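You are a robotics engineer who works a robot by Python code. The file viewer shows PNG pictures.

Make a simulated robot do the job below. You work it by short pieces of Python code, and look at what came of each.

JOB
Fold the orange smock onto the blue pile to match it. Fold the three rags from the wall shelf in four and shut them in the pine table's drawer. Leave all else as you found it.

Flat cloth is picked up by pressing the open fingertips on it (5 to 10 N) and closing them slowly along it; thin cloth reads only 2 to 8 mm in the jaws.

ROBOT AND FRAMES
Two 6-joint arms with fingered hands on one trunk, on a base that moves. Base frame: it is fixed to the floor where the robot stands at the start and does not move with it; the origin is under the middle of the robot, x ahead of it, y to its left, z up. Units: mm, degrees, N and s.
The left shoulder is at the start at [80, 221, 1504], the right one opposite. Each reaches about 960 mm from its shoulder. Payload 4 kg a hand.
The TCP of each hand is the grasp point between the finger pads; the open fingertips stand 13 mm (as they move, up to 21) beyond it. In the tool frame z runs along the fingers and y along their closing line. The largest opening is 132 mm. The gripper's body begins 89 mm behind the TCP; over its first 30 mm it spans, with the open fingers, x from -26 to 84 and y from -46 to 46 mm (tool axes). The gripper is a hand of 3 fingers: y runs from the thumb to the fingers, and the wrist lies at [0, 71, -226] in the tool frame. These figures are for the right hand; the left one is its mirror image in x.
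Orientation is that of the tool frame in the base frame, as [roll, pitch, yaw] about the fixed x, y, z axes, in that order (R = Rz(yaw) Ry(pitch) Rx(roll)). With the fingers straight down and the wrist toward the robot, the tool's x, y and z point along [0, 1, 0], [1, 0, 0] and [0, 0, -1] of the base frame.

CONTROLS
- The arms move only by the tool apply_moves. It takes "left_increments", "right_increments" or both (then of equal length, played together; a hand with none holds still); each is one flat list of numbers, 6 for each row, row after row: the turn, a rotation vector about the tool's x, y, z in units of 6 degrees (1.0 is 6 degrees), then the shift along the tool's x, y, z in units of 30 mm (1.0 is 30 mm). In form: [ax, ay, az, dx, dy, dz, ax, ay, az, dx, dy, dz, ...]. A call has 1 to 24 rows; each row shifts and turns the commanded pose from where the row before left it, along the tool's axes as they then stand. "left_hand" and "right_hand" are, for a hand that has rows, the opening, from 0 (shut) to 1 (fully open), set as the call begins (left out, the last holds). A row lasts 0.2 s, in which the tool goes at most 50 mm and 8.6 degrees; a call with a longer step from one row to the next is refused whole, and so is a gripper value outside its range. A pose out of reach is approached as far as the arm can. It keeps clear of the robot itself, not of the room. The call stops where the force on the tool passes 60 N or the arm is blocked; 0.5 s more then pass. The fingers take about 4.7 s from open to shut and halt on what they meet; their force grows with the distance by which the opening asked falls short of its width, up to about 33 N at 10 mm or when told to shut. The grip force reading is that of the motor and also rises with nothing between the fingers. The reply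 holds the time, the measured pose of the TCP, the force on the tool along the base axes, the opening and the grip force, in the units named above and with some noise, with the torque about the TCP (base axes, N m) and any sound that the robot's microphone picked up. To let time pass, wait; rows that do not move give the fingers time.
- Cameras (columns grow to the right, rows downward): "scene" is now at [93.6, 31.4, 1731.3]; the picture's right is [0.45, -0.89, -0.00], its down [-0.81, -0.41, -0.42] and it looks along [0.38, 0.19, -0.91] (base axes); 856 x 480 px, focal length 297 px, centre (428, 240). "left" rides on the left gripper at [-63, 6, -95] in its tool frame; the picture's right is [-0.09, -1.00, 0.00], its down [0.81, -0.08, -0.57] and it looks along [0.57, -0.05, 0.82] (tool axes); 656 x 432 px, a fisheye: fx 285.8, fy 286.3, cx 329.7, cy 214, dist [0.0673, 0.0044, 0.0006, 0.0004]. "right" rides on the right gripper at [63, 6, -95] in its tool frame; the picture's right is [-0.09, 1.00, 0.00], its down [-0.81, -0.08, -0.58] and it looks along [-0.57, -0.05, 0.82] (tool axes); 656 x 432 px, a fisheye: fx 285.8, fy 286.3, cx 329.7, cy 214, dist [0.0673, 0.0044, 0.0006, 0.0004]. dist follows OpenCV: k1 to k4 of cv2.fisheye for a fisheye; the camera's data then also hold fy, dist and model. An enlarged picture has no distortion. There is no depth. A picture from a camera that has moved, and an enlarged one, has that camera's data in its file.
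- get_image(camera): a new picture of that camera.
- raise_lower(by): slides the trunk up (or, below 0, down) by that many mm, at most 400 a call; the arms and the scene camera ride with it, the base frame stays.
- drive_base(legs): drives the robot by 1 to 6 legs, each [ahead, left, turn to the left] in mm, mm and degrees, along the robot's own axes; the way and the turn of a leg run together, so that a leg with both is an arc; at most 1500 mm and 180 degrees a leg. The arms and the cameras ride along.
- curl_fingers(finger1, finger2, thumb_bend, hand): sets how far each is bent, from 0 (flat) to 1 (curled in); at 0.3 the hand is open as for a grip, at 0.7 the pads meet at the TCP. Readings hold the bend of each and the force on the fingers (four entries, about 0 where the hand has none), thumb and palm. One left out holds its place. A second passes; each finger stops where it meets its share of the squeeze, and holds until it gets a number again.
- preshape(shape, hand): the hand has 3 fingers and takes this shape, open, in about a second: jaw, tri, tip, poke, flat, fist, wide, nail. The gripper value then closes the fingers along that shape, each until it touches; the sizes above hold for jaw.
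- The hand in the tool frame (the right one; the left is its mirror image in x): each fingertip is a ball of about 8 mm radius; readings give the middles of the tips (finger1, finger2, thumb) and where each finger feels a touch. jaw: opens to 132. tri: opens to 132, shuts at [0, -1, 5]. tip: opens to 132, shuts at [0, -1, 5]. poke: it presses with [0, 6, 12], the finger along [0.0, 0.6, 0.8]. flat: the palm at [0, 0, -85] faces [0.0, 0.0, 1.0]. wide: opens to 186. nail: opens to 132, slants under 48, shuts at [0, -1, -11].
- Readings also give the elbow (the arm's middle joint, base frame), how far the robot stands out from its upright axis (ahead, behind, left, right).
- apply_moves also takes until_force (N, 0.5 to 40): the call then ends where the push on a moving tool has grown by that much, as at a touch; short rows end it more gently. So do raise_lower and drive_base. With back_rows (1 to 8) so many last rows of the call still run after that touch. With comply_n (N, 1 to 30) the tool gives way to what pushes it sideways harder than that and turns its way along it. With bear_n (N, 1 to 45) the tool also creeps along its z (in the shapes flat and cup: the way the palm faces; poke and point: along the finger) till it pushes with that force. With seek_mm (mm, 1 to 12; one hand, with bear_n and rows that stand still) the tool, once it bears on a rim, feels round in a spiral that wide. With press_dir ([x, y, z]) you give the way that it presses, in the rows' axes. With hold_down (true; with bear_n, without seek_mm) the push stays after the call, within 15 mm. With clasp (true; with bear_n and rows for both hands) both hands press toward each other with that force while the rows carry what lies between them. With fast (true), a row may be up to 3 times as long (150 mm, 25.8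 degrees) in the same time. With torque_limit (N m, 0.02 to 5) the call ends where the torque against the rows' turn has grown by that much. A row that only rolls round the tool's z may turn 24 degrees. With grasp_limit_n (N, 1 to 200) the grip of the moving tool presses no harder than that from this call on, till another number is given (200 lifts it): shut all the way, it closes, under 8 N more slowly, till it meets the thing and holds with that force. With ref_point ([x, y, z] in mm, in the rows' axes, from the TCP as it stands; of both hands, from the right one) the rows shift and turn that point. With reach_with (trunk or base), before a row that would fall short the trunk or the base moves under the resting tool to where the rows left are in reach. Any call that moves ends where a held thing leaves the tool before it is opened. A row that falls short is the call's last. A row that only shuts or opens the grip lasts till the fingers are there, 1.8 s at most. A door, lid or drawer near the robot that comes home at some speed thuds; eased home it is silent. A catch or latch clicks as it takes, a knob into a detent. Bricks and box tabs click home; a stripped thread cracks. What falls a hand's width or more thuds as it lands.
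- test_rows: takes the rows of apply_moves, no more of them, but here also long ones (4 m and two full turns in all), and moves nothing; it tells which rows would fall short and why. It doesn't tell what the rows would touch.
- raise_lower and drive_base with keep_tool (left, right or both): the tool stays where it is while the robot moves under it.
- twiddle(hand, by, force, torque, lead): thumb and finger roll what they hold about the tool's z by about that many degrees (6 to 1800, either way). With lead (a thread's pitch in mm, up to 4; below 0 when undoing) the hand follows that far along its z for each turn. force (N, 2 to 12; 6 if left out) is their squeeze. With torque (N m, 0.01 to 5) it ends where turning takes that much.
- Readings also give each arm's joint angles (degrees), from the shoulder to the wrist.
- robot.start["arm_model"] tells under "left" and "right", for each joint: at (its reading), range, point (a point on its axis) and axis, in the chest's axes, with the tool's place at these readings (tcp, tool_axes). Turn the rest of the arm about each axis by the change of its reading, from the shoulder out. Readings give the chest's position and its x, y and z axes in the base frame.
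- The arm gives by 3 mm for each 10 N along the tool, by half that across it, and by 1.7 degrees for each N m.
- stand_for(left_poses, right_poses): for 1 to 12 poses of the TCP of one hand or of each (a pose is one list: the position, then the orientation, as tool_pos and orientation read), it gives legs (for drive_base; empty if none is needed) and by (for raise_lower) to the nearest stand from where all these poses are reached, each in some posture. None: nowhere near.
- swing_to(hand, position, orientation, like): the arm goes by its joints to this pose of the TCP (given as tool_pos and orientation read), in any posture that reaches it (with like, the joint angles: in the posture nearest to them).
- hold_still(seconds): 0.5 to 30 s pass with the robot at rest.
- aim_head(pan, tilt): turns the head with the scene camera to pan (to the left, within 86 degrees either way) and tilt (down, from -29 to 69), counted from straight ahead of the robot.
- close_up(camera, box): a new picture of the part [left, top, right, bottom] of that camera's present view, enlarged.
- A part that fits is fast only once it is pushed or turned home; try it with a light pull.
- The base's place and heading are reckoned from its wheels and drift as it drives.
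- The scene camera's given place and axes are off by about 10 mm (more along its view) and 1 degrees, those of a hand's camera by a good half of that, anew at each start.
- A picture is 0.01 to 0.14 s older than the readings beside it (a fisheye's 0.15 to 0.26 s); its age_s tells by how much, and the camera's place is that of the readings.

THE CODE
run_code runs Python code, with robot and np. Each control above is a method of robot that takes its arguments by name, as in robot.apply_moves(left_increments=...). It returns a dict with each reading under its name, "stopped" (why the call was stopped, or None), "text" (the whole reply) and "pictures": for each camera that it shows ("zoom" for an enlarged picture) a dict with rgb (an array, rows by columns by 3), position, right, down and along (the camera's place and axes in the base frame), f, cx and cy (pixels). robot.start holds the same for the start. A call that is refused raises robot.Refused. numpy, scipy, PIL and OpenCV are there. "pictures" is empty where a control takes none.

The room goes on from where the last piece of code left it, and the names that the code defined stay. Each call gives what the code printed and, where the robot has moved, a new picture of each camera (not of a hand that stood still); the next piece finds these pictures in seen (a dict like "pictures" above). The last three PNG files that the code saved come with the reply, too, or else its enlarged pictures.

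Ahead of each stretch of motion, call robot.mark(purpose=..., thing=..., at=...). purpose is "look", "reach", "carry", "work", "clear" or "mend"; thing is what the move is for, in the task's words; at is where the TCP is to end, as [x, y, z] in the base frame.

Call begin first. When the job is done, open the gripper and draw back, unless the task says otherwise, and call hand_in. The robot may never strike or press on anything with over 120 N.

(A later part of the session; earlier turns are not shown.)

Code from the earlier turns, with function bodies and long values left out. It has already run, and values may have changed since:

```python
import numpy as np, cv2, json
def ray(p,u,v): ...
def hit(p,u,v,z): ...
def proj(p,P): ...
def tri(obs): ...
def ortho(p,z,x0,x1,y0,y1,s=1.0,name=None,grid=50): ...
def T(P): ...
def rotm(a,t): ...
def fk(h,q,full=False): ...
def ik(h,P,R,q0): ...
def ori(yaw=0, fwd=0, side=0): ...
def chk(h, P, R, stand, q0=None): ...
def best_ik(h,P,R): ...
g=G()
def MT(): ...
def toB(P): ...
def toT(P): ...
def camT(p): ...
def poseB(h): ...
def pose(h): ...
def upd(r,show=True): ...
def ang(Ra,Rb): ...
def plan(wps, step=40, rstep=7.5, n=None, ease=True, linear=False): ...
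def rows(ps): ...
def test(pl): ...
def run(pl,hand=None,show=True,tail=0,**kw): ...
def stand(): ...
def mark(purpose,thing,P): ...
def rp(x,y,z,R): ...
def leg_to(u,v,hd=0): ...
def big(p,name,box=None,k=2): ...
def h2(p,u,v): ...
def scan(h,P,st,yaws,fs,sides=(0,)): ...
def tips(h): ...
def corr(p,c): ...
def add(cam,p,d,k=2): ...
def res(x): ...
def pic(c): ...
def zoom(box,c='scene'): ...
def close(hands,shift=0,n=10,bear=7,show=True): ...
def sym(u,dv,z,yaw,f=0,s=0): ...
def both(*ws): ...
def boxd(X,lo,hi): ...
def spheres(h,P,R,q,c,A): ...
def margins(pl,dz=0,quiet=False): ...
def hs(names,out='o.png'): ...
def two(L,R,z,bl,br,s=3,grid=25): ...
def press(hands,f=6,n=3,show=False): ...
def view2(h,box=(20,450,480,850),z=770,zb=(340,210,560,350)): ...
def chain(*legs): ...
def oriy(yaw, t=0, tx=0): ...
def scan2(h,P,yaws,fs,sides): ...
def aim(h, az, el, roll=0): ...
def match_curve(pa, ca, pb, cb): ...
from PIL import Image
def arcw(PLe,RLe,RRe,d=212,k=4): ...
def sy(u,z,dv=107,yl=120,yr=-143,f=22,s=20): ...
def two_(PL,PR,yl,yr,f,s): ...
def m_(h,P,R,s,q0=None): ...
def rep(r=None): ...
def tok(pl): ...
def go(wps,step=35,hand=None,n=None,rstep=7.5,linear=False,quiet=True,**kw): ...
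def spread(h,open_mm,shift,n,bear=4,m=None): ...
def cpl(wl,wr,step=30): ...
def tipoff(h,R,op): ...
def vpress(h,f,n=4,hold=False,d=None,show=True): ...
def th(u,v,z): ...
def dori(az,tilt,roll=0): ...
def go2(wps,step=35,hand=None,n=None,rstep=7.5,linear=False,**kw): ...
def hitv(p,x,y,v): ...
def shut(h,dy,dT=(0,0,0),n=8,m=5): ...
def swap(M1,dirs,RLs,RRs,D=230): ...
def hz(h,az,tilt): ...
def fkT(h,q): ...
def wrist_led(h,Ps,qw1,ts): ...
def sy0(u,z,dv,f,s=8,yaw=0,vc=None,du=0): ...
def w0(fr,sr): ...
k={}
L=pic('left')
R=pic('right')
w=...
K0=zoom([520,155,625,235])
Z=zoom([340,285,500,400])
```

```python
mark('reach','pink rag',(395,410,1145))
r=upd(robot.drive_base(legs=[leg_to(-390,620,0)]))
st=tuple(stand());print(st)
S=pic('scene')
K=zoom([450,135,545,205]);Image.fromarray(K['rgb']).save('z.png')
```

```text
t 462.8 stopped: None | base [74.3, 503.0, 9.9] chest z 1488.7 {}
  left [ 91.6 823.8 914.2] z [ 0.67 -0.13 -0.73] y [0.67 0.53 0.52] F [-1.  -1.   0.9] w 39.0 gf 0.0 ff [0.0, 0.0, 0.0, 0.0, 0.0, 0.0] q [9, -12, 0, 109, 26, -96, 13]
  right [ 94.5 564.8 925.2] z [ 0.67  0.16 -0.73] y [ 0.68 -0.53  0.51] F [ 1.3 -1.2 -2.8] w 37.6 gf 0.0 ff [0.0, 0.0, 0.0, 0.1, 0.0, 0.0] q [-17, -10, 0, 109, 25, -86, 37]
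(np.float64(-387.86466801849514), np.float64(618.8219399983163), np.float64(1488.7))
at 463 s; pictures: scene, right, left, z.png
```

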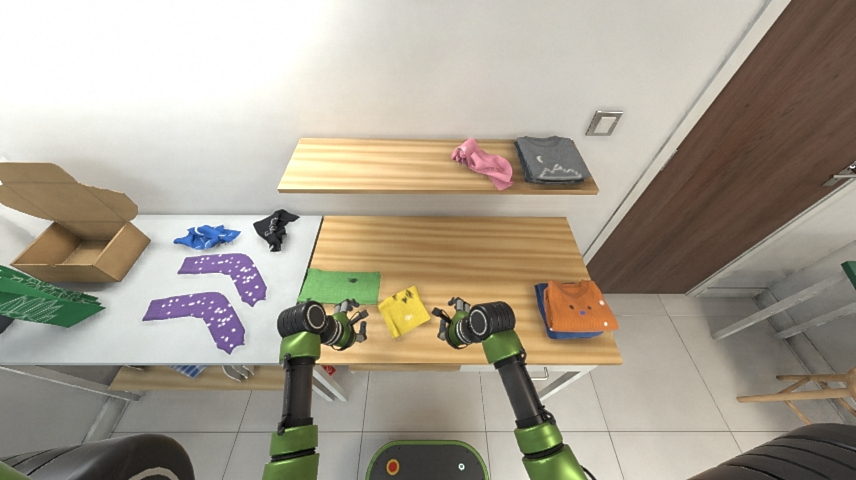

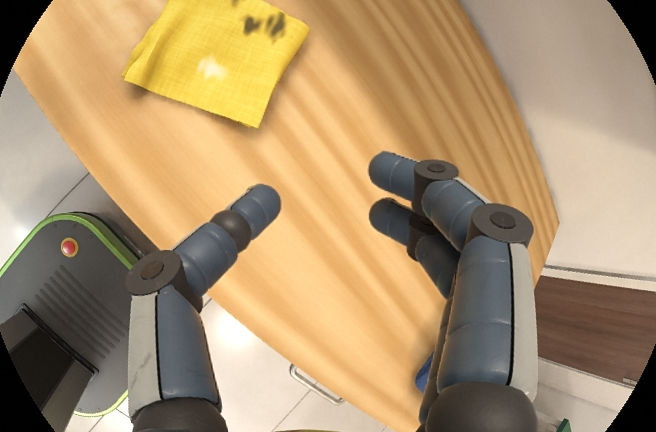

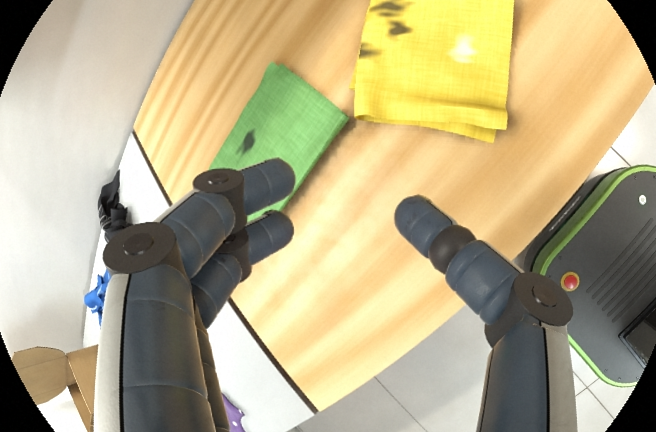

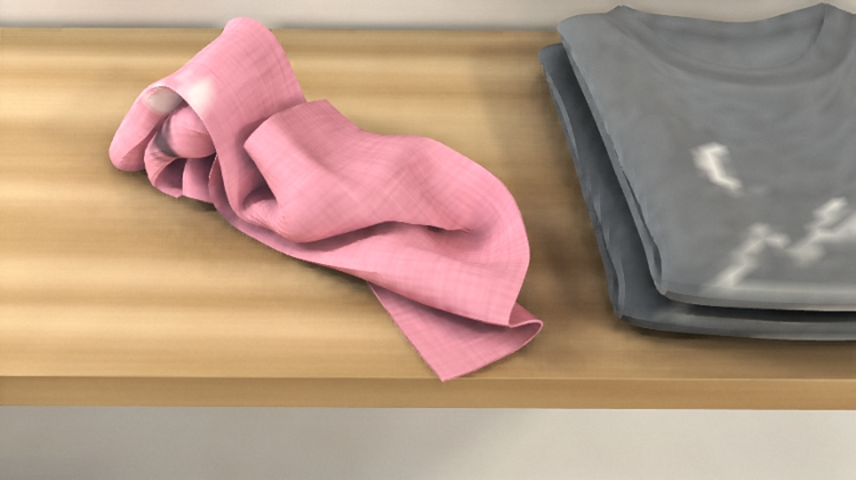

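```python
print('Q2',hit(K,443,380,1134.5),'edge1',hit(K,369,282,1134.5),'edge2',hit(K,510,355,1134.5),'loop',hit(K,542,325,1140))
print('shelf edge',hit(K,100,376,1133),hit(K,443,378,1133),hit(K,800,380,1133))
print('top layer boundary',hit(K,430,308,1140),hit(K,508,326,1140))
print('table',hit(S,620,364,761),hit(S,420,364,761),hit(S,322,216,761),hit(S,567,217,761))
print('Q1',tri([(K0,386,147),(K,327,100)]),tri([(K0,556,435),(K,443,380)]))
print('grey',hit(K,620,318,1135))
Q2=hit(K,443,380,1134.5)
for az in (-20,-10,0):
    print(az,[m_('right',Q2+[-10,0,0],dori(az,t),st,[0,10,90,0,-90,0]) for t in (50,58)])
```

```text
Q2 [ 378.26504547  417.84320348 1134.5       ] edge1 [ 440.90290282  441.26822736 1134.5       ] edge2 [ 393.97796948  387.226      1134.5       ] loop [ 406.79138319  372.72010527 1140.        ]
shelf edge [ 381.36346506  561.3105776  1133.        ] [ 381.14370658  417.14504167 1133.        ] [ 380.96553784  267.27161503 1133.        ]
top layer boundary [ 417.39456512  418.86188118 1140.        ] [ 406.0503996   387.29455045 1140.        ]
table [  6.59335688  28.84594698 761.        ] [  2.81579757 645.87802719 761.        ] [ 619.24229933 1087.86536507  761.        ] [620.62730584  18.54491442 761.        ]
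Q1 (array([ 534.2191565 ,  453.89076007, 1160.88299097]), [1.2064803783590385, 1.206480378359202]) (array([ 374.54231824,  419.16905863, 1136.85101832]), [0.8255162647758648, 0.8255162647758283])
grey [ 417.34427048  336.19554411 1135.        ]
-20 [(5, array([  -7.,   35.,   84.,   -5., -110.,   25.])), (13, array([  -8.,   30.,   88.,   -9., -102.,   25.]))]
-10 [(5, array([  -4.,   34.,   86.,   -3., -110.,   13.])), (13, array([  -5.,   29.,   91.,   -5., -102.,   13.]))]
0 [(5, array([  -2.,   33.,   87.,   -0., -110.,    2.])), (13, array([  -2.,   28.,   92.,   -1., -102.,    2.]))]
at 463 s; pictures: none, as the robot has not moved
```

```python
az=-15;Rg=dori(az,55);d=np.array([np.cos(np.radians(-21)),np.sin(np.radians(-21)),0])
oF=tipoff('right',Rg,36)[:2].mean(0);print(tipoff('right',Rg,36).round(1))
def fg(P):return (np.array(P)-oF,Rg)
F0=np.r_[Q2[:2],1150]
w={'right':[((190,500,1040),ori(-20,54,8)),fg(F0-75*d+[0,0,-8]),fg(F0-22*d+[0,0,2])]}
pl=plan(w,step=35);margins(pl);assert tok(pl);run(pl,hand=36/132)
ZR=zoom([230,60,470,300],'right');Image.fromarray(ZR['rgb']).save('zr.png')
print(tips('right'))
```

```text
[[ 21.7   6.6  18.8]
 [ 15.5 -16.6  18.8]
 [-11.5   3.1 -24. ]]
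right margins [28, 26, 24, 22, 21, 19, 14, 10, 6, 4, 4, 6, 6] end q [-7, 27, 95, -6, -108, 20] shelf 56 table 158 dq 5
arm-arm 130
t 465.9 stopped: None | base [74.1, 502.6, 9.9] chest z 1488.7 {}
  left [ 90.  821.8 915.4] z [ 0.67 -0.12 -0.74] y [0.67 0.52 0.52] F [-1.3 -0.5  0.5] w 39.0 gf 0.0 ff [0.0, 0.0, 0.0, 0.0, 0.1, 0.0] q [9, -12, 0, 109, 26, -96, 13]
  right [ 337.3  427.7 1133.1] z [ 0.79 -0.21 -0.57] y [ 0.55 -0.15  0.82] F [ 0.2 -1.4 -3. ] w 35.9 gf 0.0 ff [0.0, 0.1, 0.0, 0.1, 0.0, 0.1] q [-7, 26, 0, 96, -6, -108, 20]
[[ 358.31178307  434.57558317 1151.21423867]
 [ 352.10933447  410.56417349 1151.86372841]
 [ 325.18266849  430.58595173 1108.72194987]]
at 466 s; pictures: scene, right, zr.png
```

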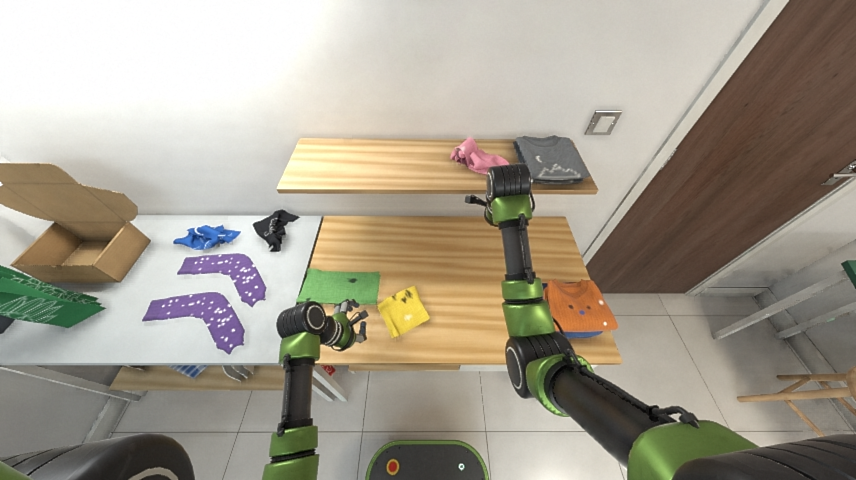

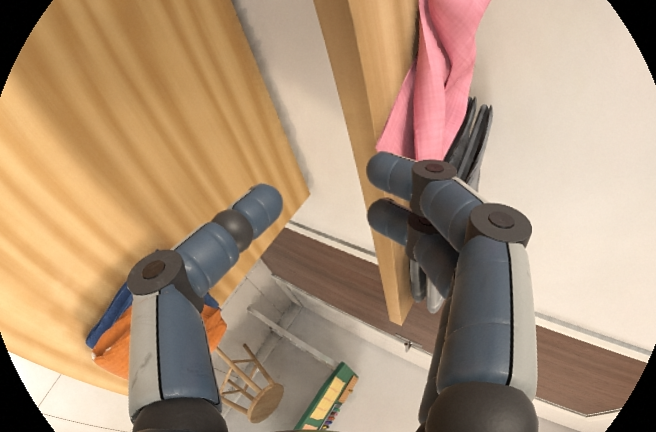

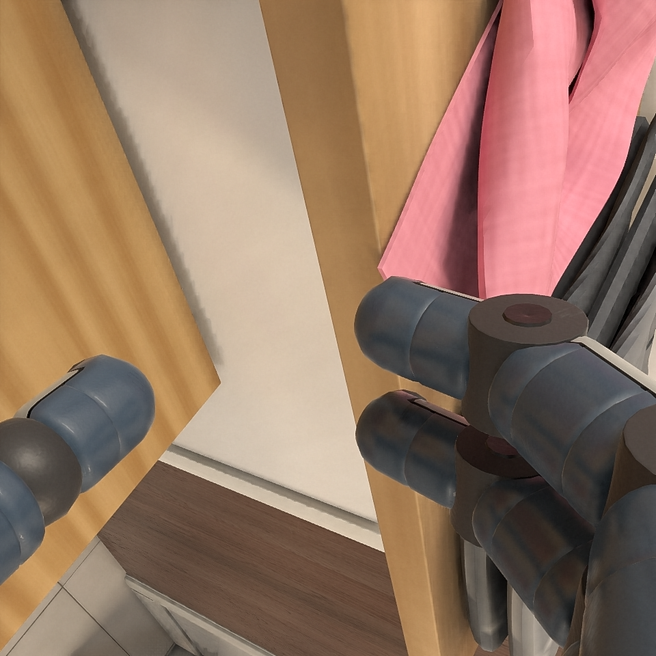

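```python
print('Q2',tri([(K,443,380),(ZR,379,268)]))
print('edge1',tri([(K,369,282),(ZR,500,5)]))
def hitu(p,x,y,u):
    c=np.array(p['position']);a=hit(p,x,y,c[2]-100);t=(u-c[0])/(a[0]-c[0]);return (c+t*(a-c)).round(1)
for u in (378,381,384):print(u,'top',hitu(ZR,362,130,u),hitu(ZR,432,600,u),'bottom',hitu(ZR,288,130,u),hitu(ZR,395,600,u))
print('top layer',tri([(K,430,308),(ZR,479,190)]))
print(ZR['position'])
```

```text
Q2 (array([ 391.43573606,  415.06839715, 1125.54431177]), [2.4181211284608377, 2.4181211284608026])
edge1 (array([ 445.61090076,  445.31398382, 1133.46095253]), [5.279414719615525, 5.27941471961569])
378 top [ 378.   457.2 1136.8] [ 378.   289.1 1138.5] bottom [ 378.   456.5 1121.6] [ 378.   275.9 1123. ]
381 top [ 381.   455.5 1135. ] [ 381.   282.3 1136.7] bottom [ 381.   454.8 1119.3] [ 381.   268.7 1120.7]
384 top [ 384.   453.9 1133.2] [ 384.   275.5 1134.9] bottom [ 384.   453.1 1117. ] [ 384.   261.5 1118.5]
top layer (array([ 420.32801835,  419.21244877, 1139.00945854]), [1.5054115010627485, 1.5054115010627693])
[ 279.72355809  511.15657113 1196.40278577]
at 466 s; pictures: none, as the robot has not moved
```

```python
ZRa=ZR
Q2=np.array([381,424,1134.5])
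go2({'right':[fg(np.r_[Q2[:2],1148.5]+19*d)]},step=10)
ZR=zoom([260,100,460,300],'right');Image.fromarray(ZR['rgb']).save('zr.png')
print(tips('right'))
```

```text
right margins [7, 7, 8, 9, 10, 11, 11] end q [-6, 32, 85, -6, -104, 20] shelf 37 table 332 dq 1
arm-arm 314
t 467.7 stopped: None | base [74.1, 502.6, 9.9] chest z 1488.7 {}
  left [ 90.  821.8 915.4] z [ 0.67 -0.12 -0.74] y [0.67 0.52 0.52] F [-0.8 -0.8  0.8] w 39.0 gf 0.1 ff [0.0, 0.0, 0.0, 0.0, 0.0, 0.1] q [9, -12, 0, 109, 26, -96, 13]
  right [ 380.1  422.5 1130.1] z [ 0.79 -0.21 -0.57] y [ 0.55 -0.15  0.82] F [ 0.7 -1.7 -3.5] w 35.9 gf 0.0 ff [0.0, 0.1, 0.0, 0.0, 0.1, 0.0] q [-6, 32, 0, 86, -6, -104, 19]
[[ 401.08542565  429.4008376  1148.26757264]
 [ 394.92359117  405.37785009 1148.87409294]
 [ 368.05405886  425.40614518 1105.69972984]]
at 468 s; pictures: scene, right, zr.png
```

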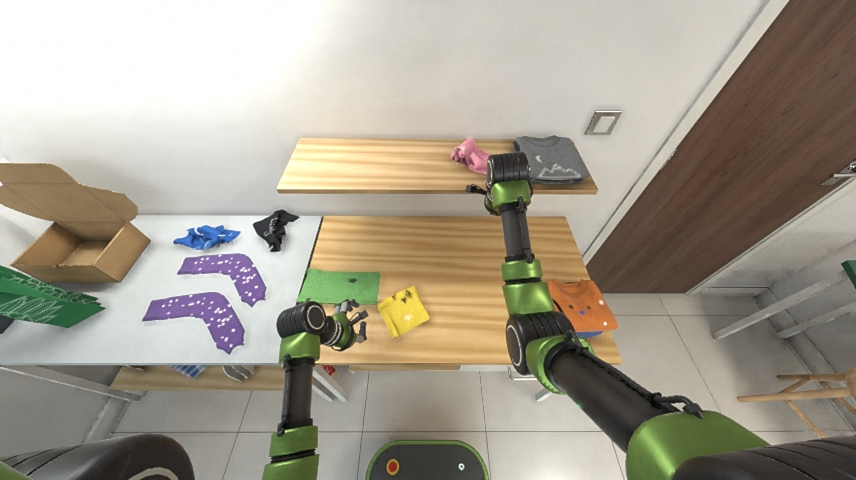

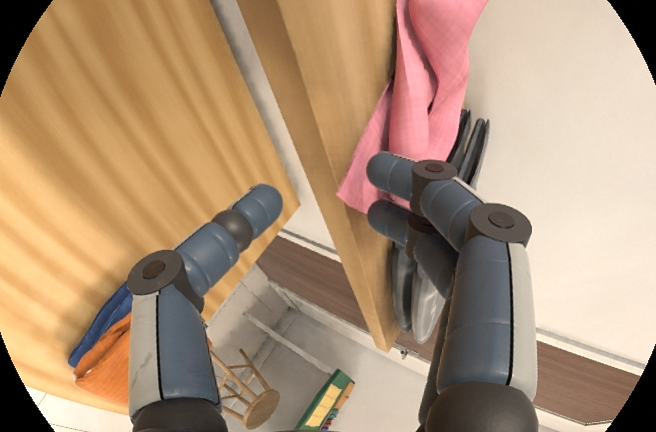

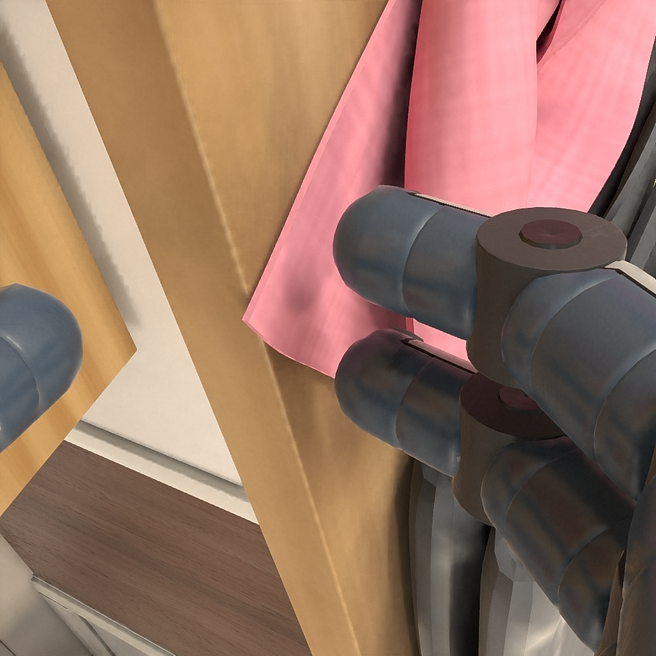

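```python
c=tri([(ZRa,379,268),(ZR,242,321)]);print(c)
zc=c[0][2]
for px in [(242,321),(300,185),(380,20),(300,362),(335,379)]:print(px,hit(ZR,*px,zc).round(1))
for z in (zc-2,):print('lip',hit(ZR,205,160,z),hit(ZR,310,510,z))
```

```text
(array([ 387.85651913,  420.55932429, 1130.01782249]), [0.33499293794606433, 0.3349929379462235])
(242, 321) [ 387.6  421.1 1130. ]
(300, 185) [ 408.1  430.1 1130. ]
(380, 20) [ 437.4  440.1 1130. ]
(300, 362) [ 397.9  401.3 1130. ]
(335, 379) [ 406.4  387.7 1130. ]
lip [ 392.06932578  445.62440617 1128.01782249] [ 391.9341358   362.67123824 1128.01782249]
at 468 s; pictures: none, as the robot has not moved
```

```python
go2({'right':[fg((403.5,415.3,1144))]},n=2,show=False)
r=vpress('right',4,n=4)
if r['right_force'][2]+3.3<2.5:r=vpress('right',4,n=3)
print(tips('right'))
ZR=zoom([260,100,460,300],'right');Image.fromarray(ZR['rgb']).save('zr.png')
```

```text
right margins [12, 12] end q [-6, 33, 84, -6, -102, 20] shelf 33 table 327 dq 1
arm-arm 319
t 469.9 stopped: None | base [74.1, 502.6, 9.9] chest z 1488.8 {}
  left [ 89.4 822.1 915.5] z [ 0.67 -0.12 -0.73] y [0.67 0.52 0.52] F [-1.3 -0.8  0.2] w 39.0 gf 0.1 ff [0.0, 0.0, 0.0, 0.0, 0.1, 0.1] q [9, -12, 0, 109, 26, -96, 13]
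  right [ 384.1  420.5 1116.9] z [ 0.8  -0.21 -0.57] y [ 0.55 -0.16  0.82] F [-0.3 -0.7  4. ] w 37.8 gf 0.1 ff [0.1, 0.1, 0.0, 0.0, 0.1, 0.0] q [-6, 32, 0, 84, -5, -101, 20]
[[ 406.02816434  425.98841966 1137.93315746]
 [ 401.56998354  403.46344891 1138.178752  ]
 [ 372.27656301  423.60689721 1092.43351177]]
at 470 s; pictures: scene, right, zr.png
```

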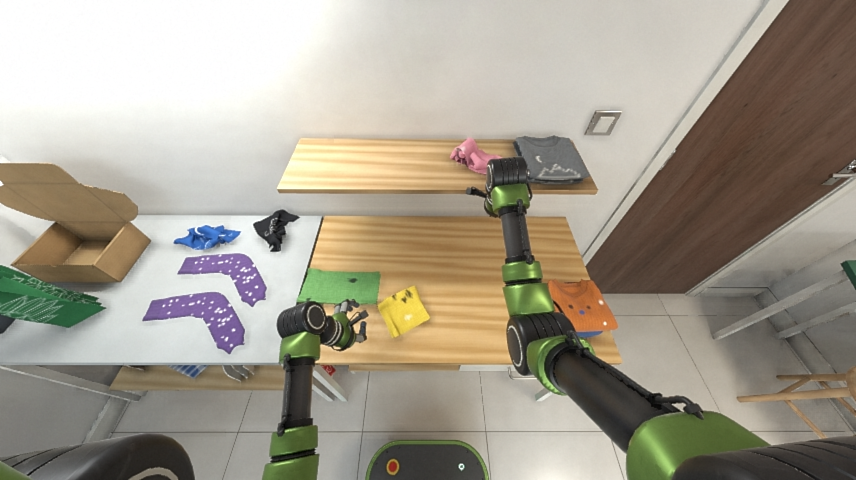

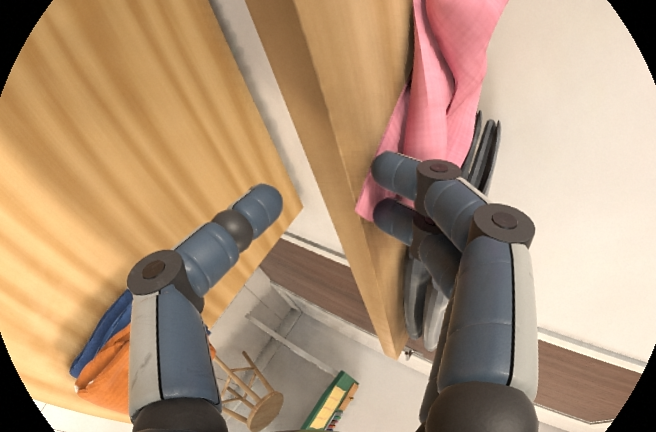

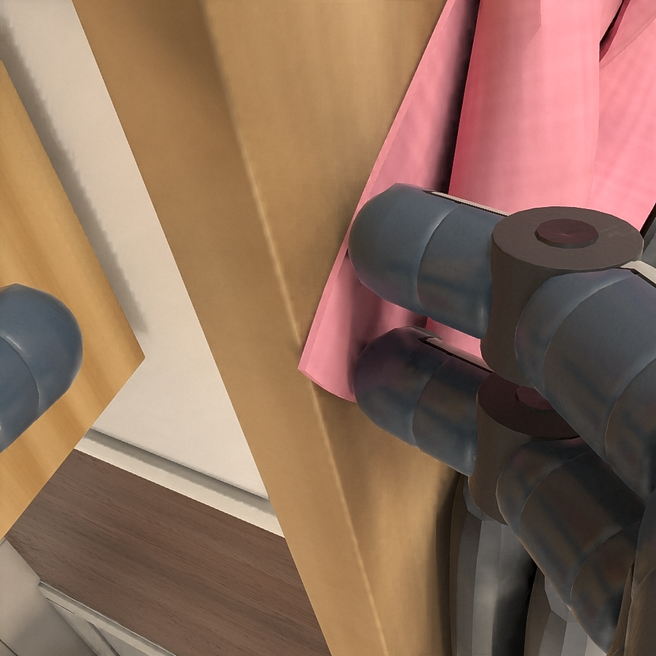

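```python
P,R=pose('right')
Rr=np.zeros((5,6));Rr[:,3:]=R.T@np.array([-15,2.5,1.0])/5/30
r=upd(robot.apply_moves(right_increments=Rr.ravel().tolist()))
print(tips('right'))
ZR=zoom([260,100,460,300],'right');Image.fromarray(ZR['rgb']).save('zr.png')
```

```text
t 471.5 stopped: None | base [74.1, 502.6, 9.9] chest z 1488.7 {}
  left [ 89.4 822.  915.5] z [ 0.67 -0.12 -0.73] y [0.67 0.52 0.52] F [-1.2 -0.6  0.7] w 39.0 gf 0.1 ff [0.0, 0.1, 0.1, 0.1, 0.0, 0.0] q [9, -12, 0, 109, 26, -96, 13]
  right [ 369.9  422.7 1118.5] z [ 0.8  -0.21 -0.57] y [ 0.54 -0.16  0.82] F [ 1.7 -1.8  4.8] w 35.9 gf 0.1 ff [0.1, 0.0, 0.0, 0.0, 0.0, 0.0] q [-6, 30, 0, 88, -5, -103, 20]
[[ 391.21118884  428.98860279 1137.05933949]
 [ 384.61894854  405.81207731 1136.38034412]
 [ 358.0964412   425.84487081 1094.01215099]]
at 472 s; pictures: scene, right, zr.png
```

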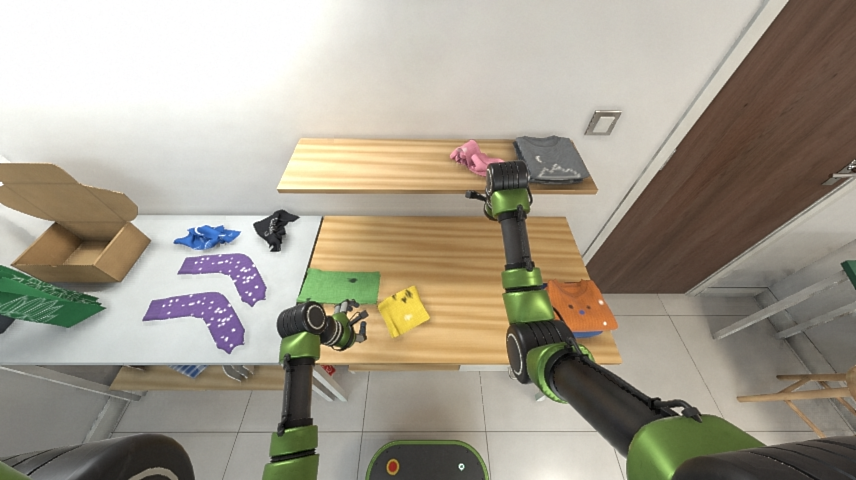

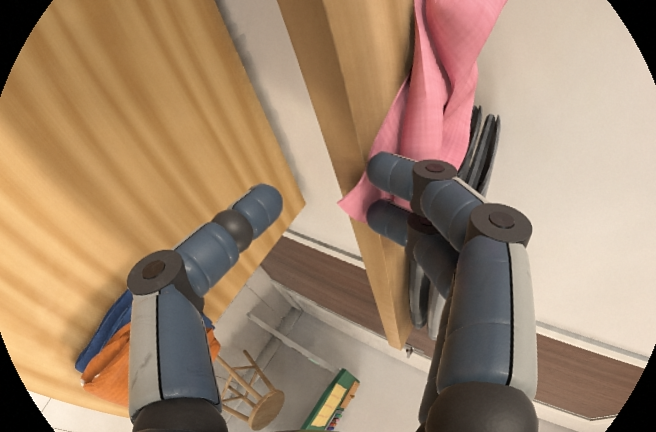

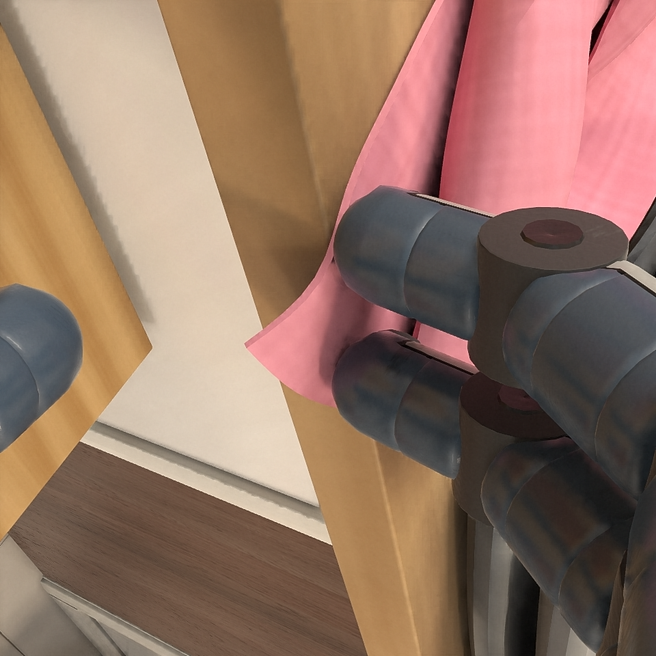

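```python
c=np.array(ZR['position']);a=hit(ZR,245,346,1100.)
F=tips('right')[:2].mean(0)
for z in (1130,1125,1120,1115):
    p=hit(ZR,245,346,float(z));print(p.round(1),np.linalg.norm(p-(F-[0,0,7.5])).round(1))
Rg2=dori(-12,70);oF2=tipoff('right',Rg2,36)[:2].mean(0)
go2({'right':[(F+[0,0,0.5]-oF2,Rg2)]},n=4)
print(tips('right'))
ZR=zoom([260,100,460,300],'right');Image.fromarray(ZR['rgb']).save('zr.png')
```

```text
[ 364.7  433.2 1130. ] 28.1
[ 369.7  426.2 1125. ] 20.6
[ 374.8  419.1 1120. ] 16.1
[ 379.9  412.1 1115. ] 17.2
right margins [16, 20, 25, 29] end q [-7, 22, 91, -10, -85, 18] shelf 29 table 300 dq 4
arm-arm 304
t 473.0 stopped: None | base [74.1, 502.6, 9.9] chest z 1488.7 {}
  left [ 89.3 822.  915.6] z [ 0.67 -0.12 -0.73] y [0.67 0.52 0.52] F [-1.2 -0.6  0.5] w 39.0 gf 0.0 ff [0.0, 0.0, 0.0, 0.0, 0.1, 0.0] q [9, -12, 0, 109, 26, -96, 13]
  right [ 373.2  420.6 1114. ] z [ 0.92 -0.19 -0.34] y [ 0.34 -0.07  0.94] F [-1.7 -0.9  4.6] w 35.9 gf 0.0 ff [0.0, 0.1, 0.0, 0.1, 0.0, 0.0] q [-7, 22, 0, 92, -10, -85, 17]
[[ 389.01916394  429.00718481 1137.9082299 ]
 [ 383.4269509   406.77659281 1135.41264731]
 [ 367.51475049  421.45682489 1087.24520328]]
at 473 s; pictures: scene, right, zr.png
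```

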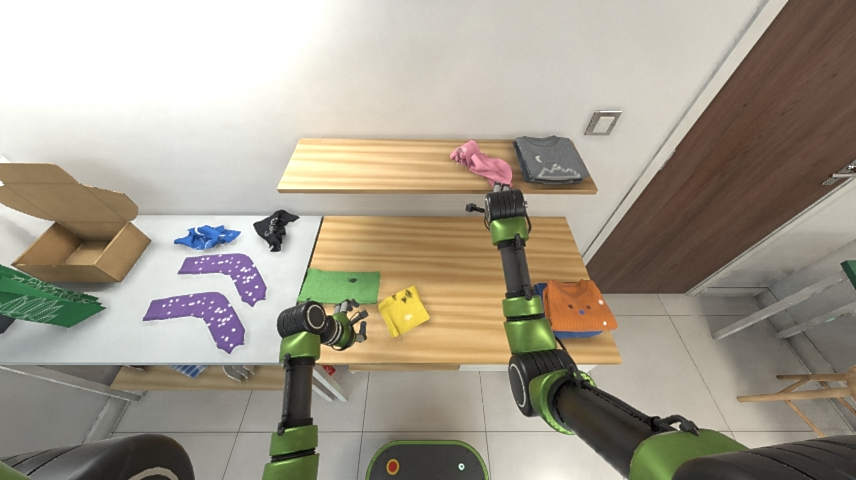

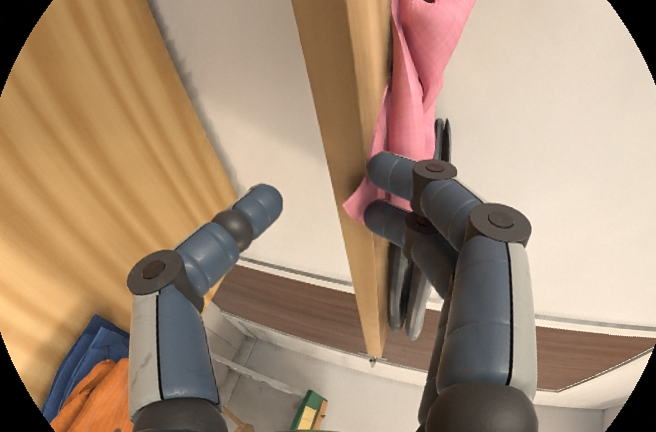

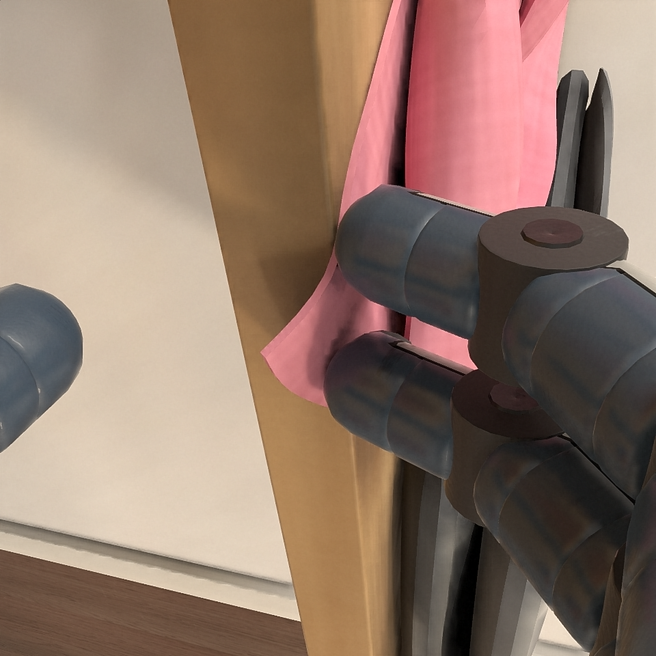

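```python
P,R=pose('right')
Rr=np.zeros((10,6));Rr[:6,4]=18.5/6/30;Rr[3:7,3:]+=R.T@np.array([-2.5,0,5.0])/4/30
r=upd(robot.apply_moves(right_increments=Rr.ravel().tolist(),right_hand=0.0))
print(tips('right'))
ZR=zoom([260,100,460,300],'right');Image.fromarray(ZR['rgb']).save('zr.png')
```

```text
t 475.7 stopped: None | base [74.2, 502.6, 9.9] chest z 1488.7 {}
  left [ 90.  821.8 915.4] z [ 0.67 -0.12 -0.74] y [0.67 0.52 0.52] F [-1.  -0.7  0.5] w 39.0 gf 0.1 ff [0.0, 0.1, 0.0, 0.1, 0.1, 0.0] q [9, -12, 0, 109, 26, -96, 13]
  right [ 378.8  419.2 1131.9] z [ 0.92 -0.19 -0.35] y [ 0.35 -0.07  0.94] F [ 0.3 -1.6 -4.2] w 7.8 gf 14.5 ff [0.0, 0.0, 0.0, 0.0, 0.0, 0.2] q [-6, 24, 0, 93, -9, -89, 17]
[[ 390.22670102  429.61179031 1145.42198738]
 [ 383.88465838  405.49596502 1143.94365538]
 [ 379.35744631  419.08932878 1134.66061641]]
at 476 s; pictures: scene, right, zr.png
```

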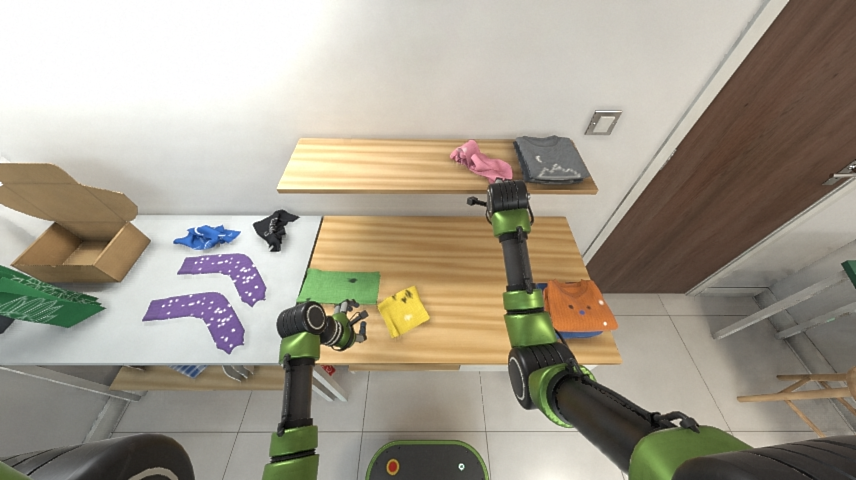

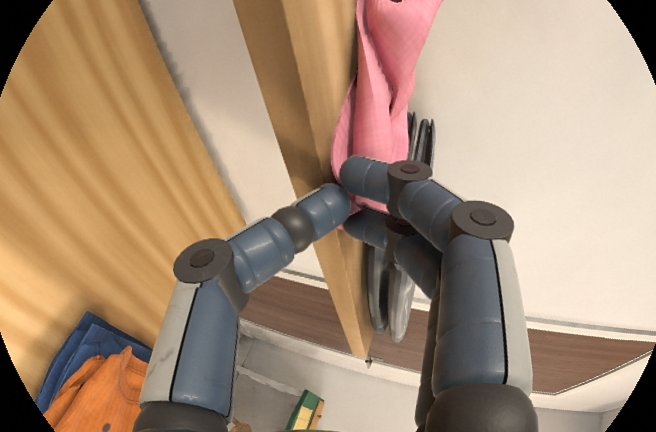

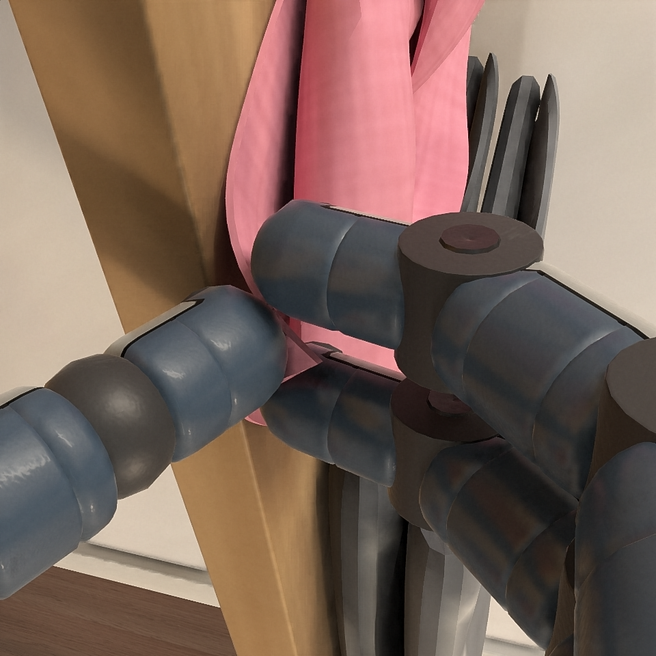

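```python
ZR=zoom([310,165,390,245],'right');Image.fromarray(ZR['rgb']).save('zr0.png')
print(g.st['right_fingertips'],g.st['right_bend'])
mark('carry','pink rag',(345,430,1150))
P,R=pose('right')
go2({'right':[(P+[-35,10,16],R)]},step=12)
print(g.st['right_fingertips'])
ZR=zoom([260,100,460,300],'right');Image.fromarray(ZR['rgb']).save('zr.png')
```

```text
[[12.5, 15.9, 3.7], [-12.4, 14.0, 3.1], [0.0, 2.8, -0.4]] [0.67, 0.67, 0.73]
right margins [26, 25, 24, 22, 22, 21] end q [-8, 20, 101, -10, -93, 18] shelf 38 table 320 dq 2
arm-arm 308
t 477.4 stopped: None | base [74.1, 502.6, 9.9] chest z 1488.7 {}
  left [ 89.9 821.7 915.4] z [ 0.67 -0.12 -0.74] y [0.67 0.52 0.52] F [-0.9 -0.6  0.4] w 39.0 gf 0.1 ff [0.1, 0.1, 0.1, 0.0, 0.0, 0.0] q [9, -12, 0, 109, 26, -96, 13]
  right [ 343.4  429.1 1148.2] z [ 0.92 -0.19 -0.35] y [ 0.35 -0.07  0.94] F [ 0.9 -1.9 -4.1] w 4.6 gf 15.0 ff [0.0, 0.0, 0.0, 0.1, 0.0, 0.1] q [-8, 20, 0, 102, -10, -94, 17]
[[11.9, 14.6, 4.1], [-10.6, 13.9, 3.3], [0.0, 2.8, -0.4]]
at 477 s; pictures: scene, right, zr0.png, zr.png
```

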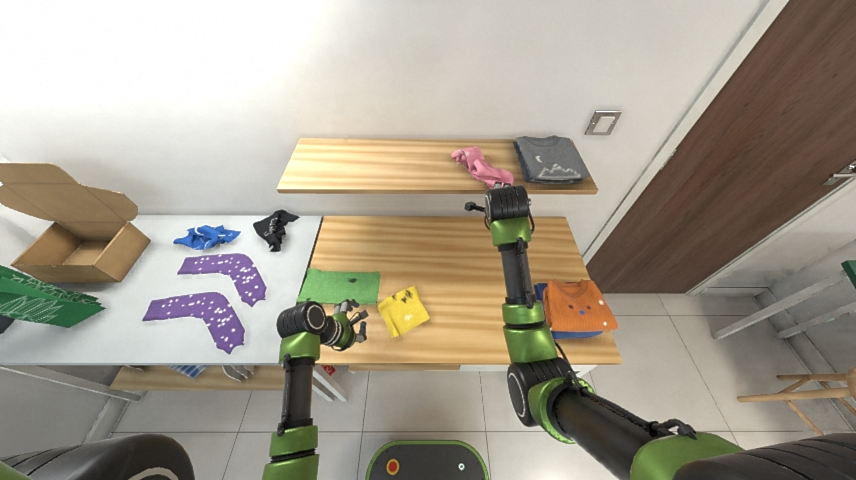

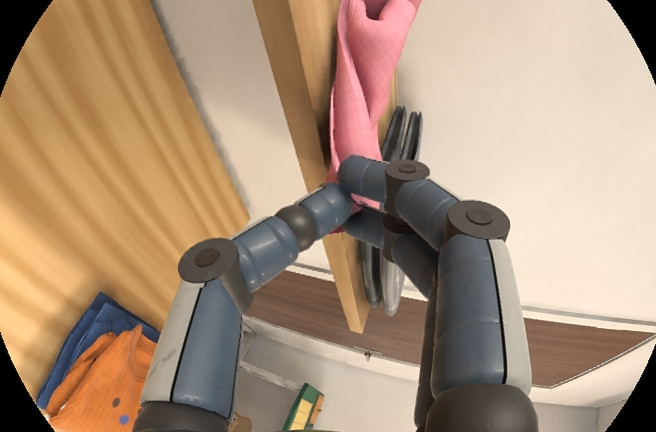

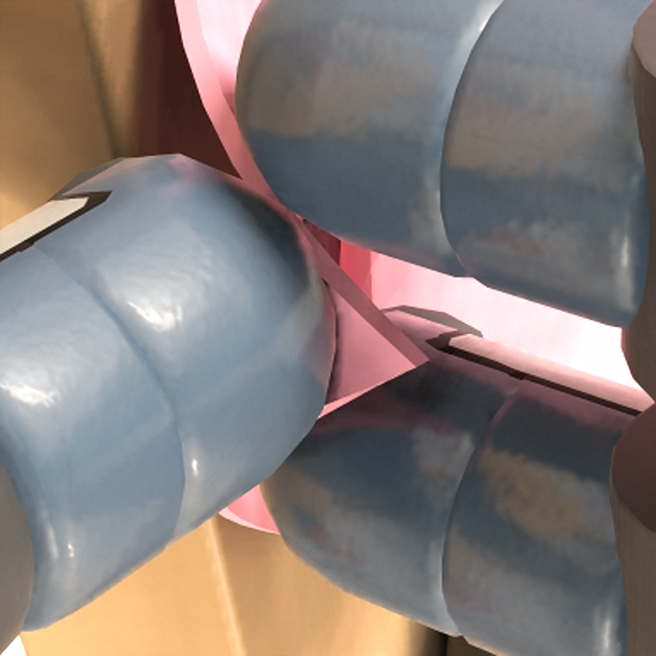

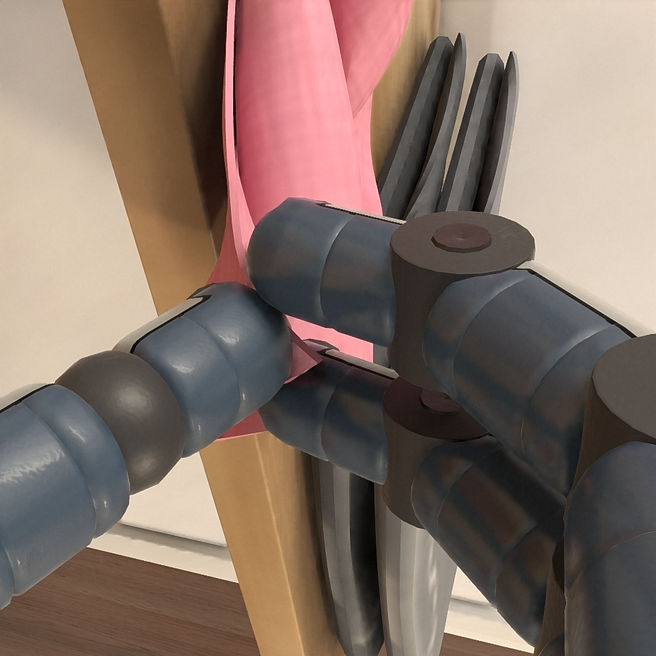

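```python
mark('carry','pink rag',(175,470,1175))
w={'right':[((320,440,1205),dori(-8,76)),((265,455,1245),dori(0,84)),((200,465,1220),dori(0,82)),((170,470,1175),dori(0,74))]}
pl=plan(w,step=18);ok=margins(pl) and tok(pl);print(ok)
if ok:
    run(pl);robot.hold_still(seconds=2.5)
```

```text
right margins [21, 20, 20, 20, 20, 20, 21, 22, 19, 17, 15, 13, 12, 11, 11, 11, 11] end q [-14, -5, 135, -8, -97, 11] shelf 69 table 342 dq 3
arm-arm 251
True
t 481.3 stopped: None | base [74.2, 502.6, 9.9] chest z 1488.7 {}
  left [ 90.  821.7 915.3] z [ 0.67 -0.12 -0.74] y [0.67 0.52 0.52] F [-1.  -1.   0.6] w 39.0 gf 0.0 ff [0.0, 0.0, 0.1, 0.0, 0.1, 0.1] q [9, -12, 0, 109, 26, -96, 13]
  right [ 170.   470.4 1174.7] z [ 0.96 -0.   -0.27] y [0.27 0.   0.96] F [ 1.5 -1.6 -4.7] w 4.6 gf 14.5 ff [0.0, 0.0, 0.1, 0.0, 0.1, 0.1] q [-15, -5, 0, 135, -9, -97, 12]
at 484 s; pictures: scene, right
```

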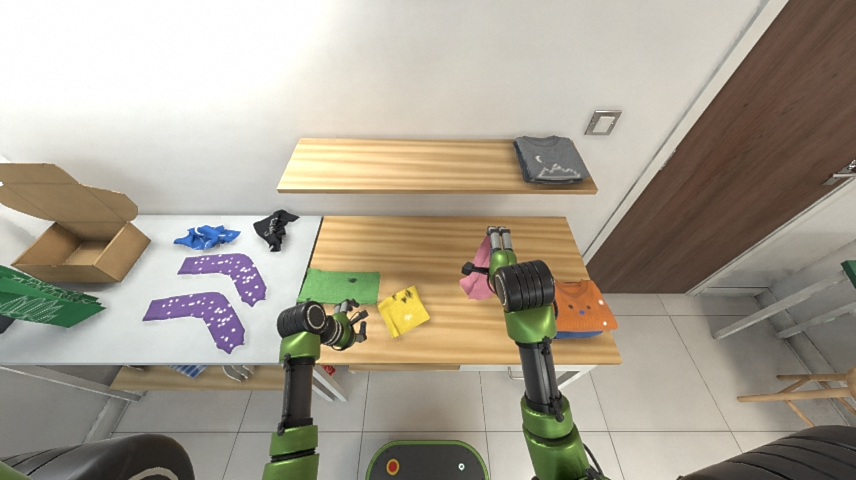

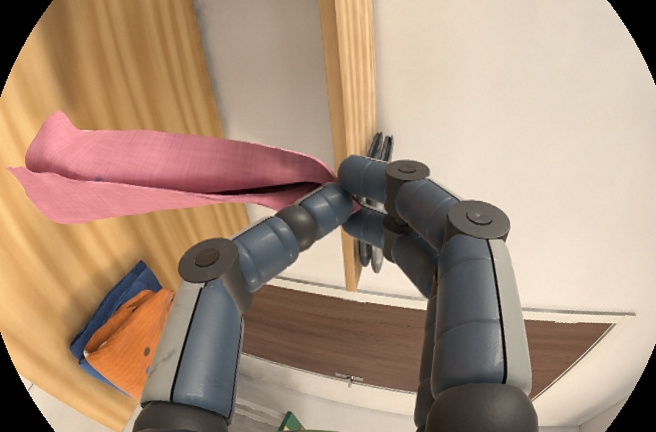

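```python
Z=zoom([440,220,530,315]);Image.fromarray(Z['rgb']).save('z.png')
ZR=zoom([0,80,220,260],'right');Image.fromarray(ZR['rgb']).save('zr.png')
L=pic('left');Image.fromarray(L['rgb']).resize((1312,864)).save('l.png')
```

```text
at 488 s; pictures: z.png, zr.png, l.png
```

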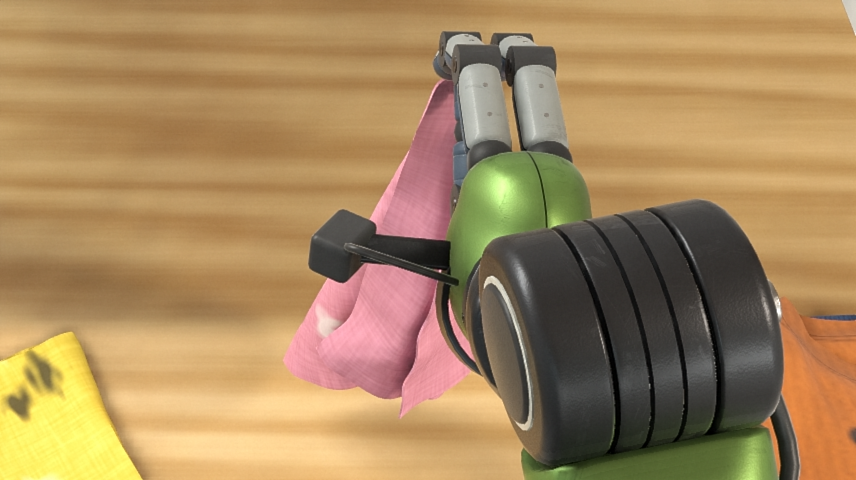

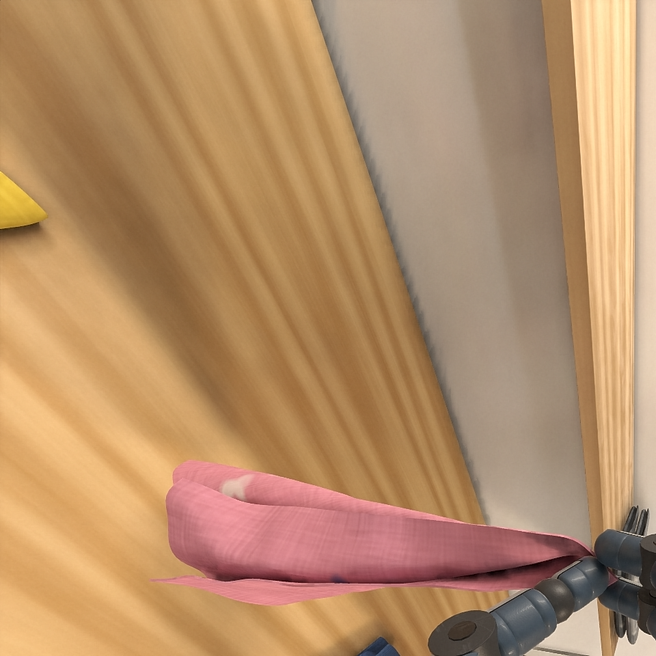

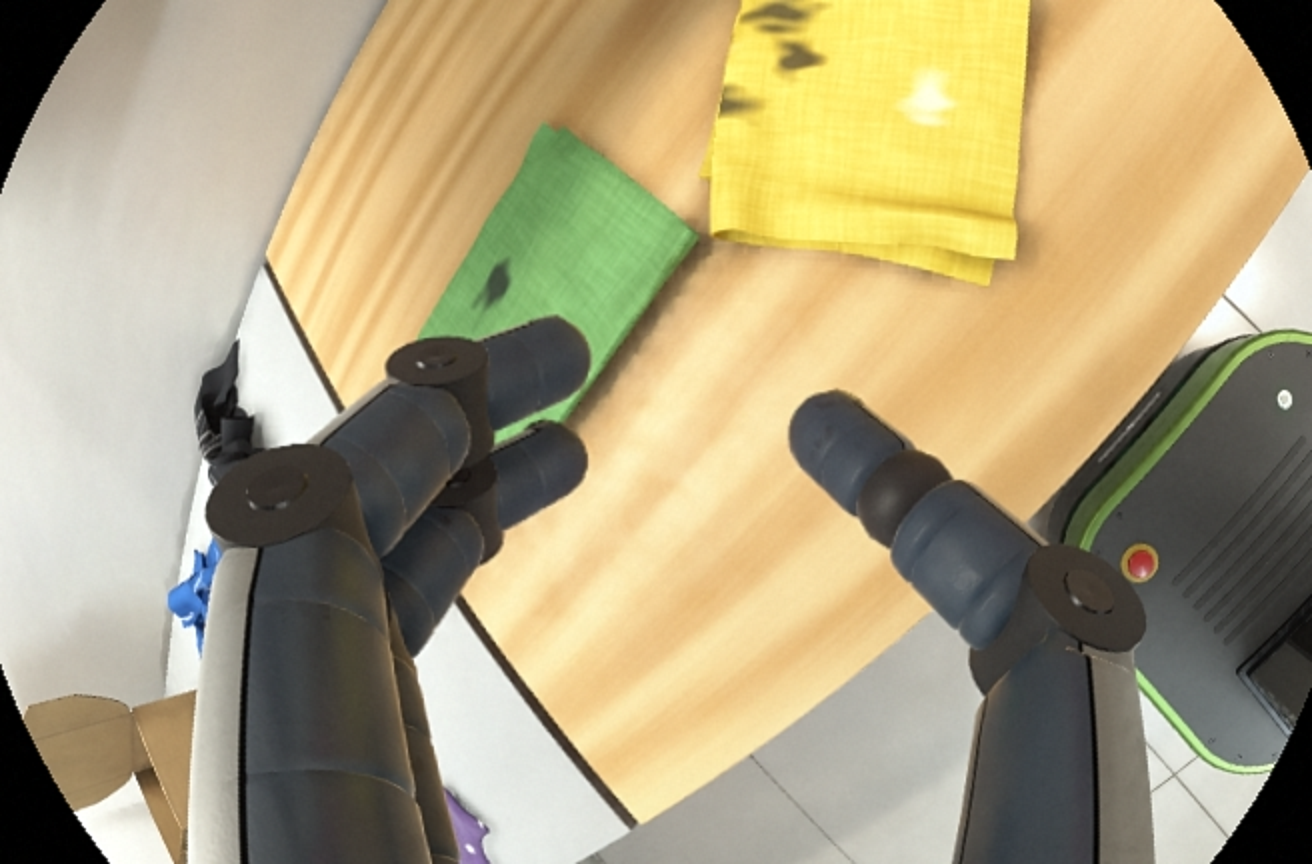

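```python
Z=zoom([452,265,512,312]);Image.fromarray(Z['rgb']).save('z.png')
ZR=zoom([0,130,110,240],'right');Image.fromarray(ZR['rgb']).save('zr.png')
```

```text
at 490 s; pictures: z.png, zr.png
```

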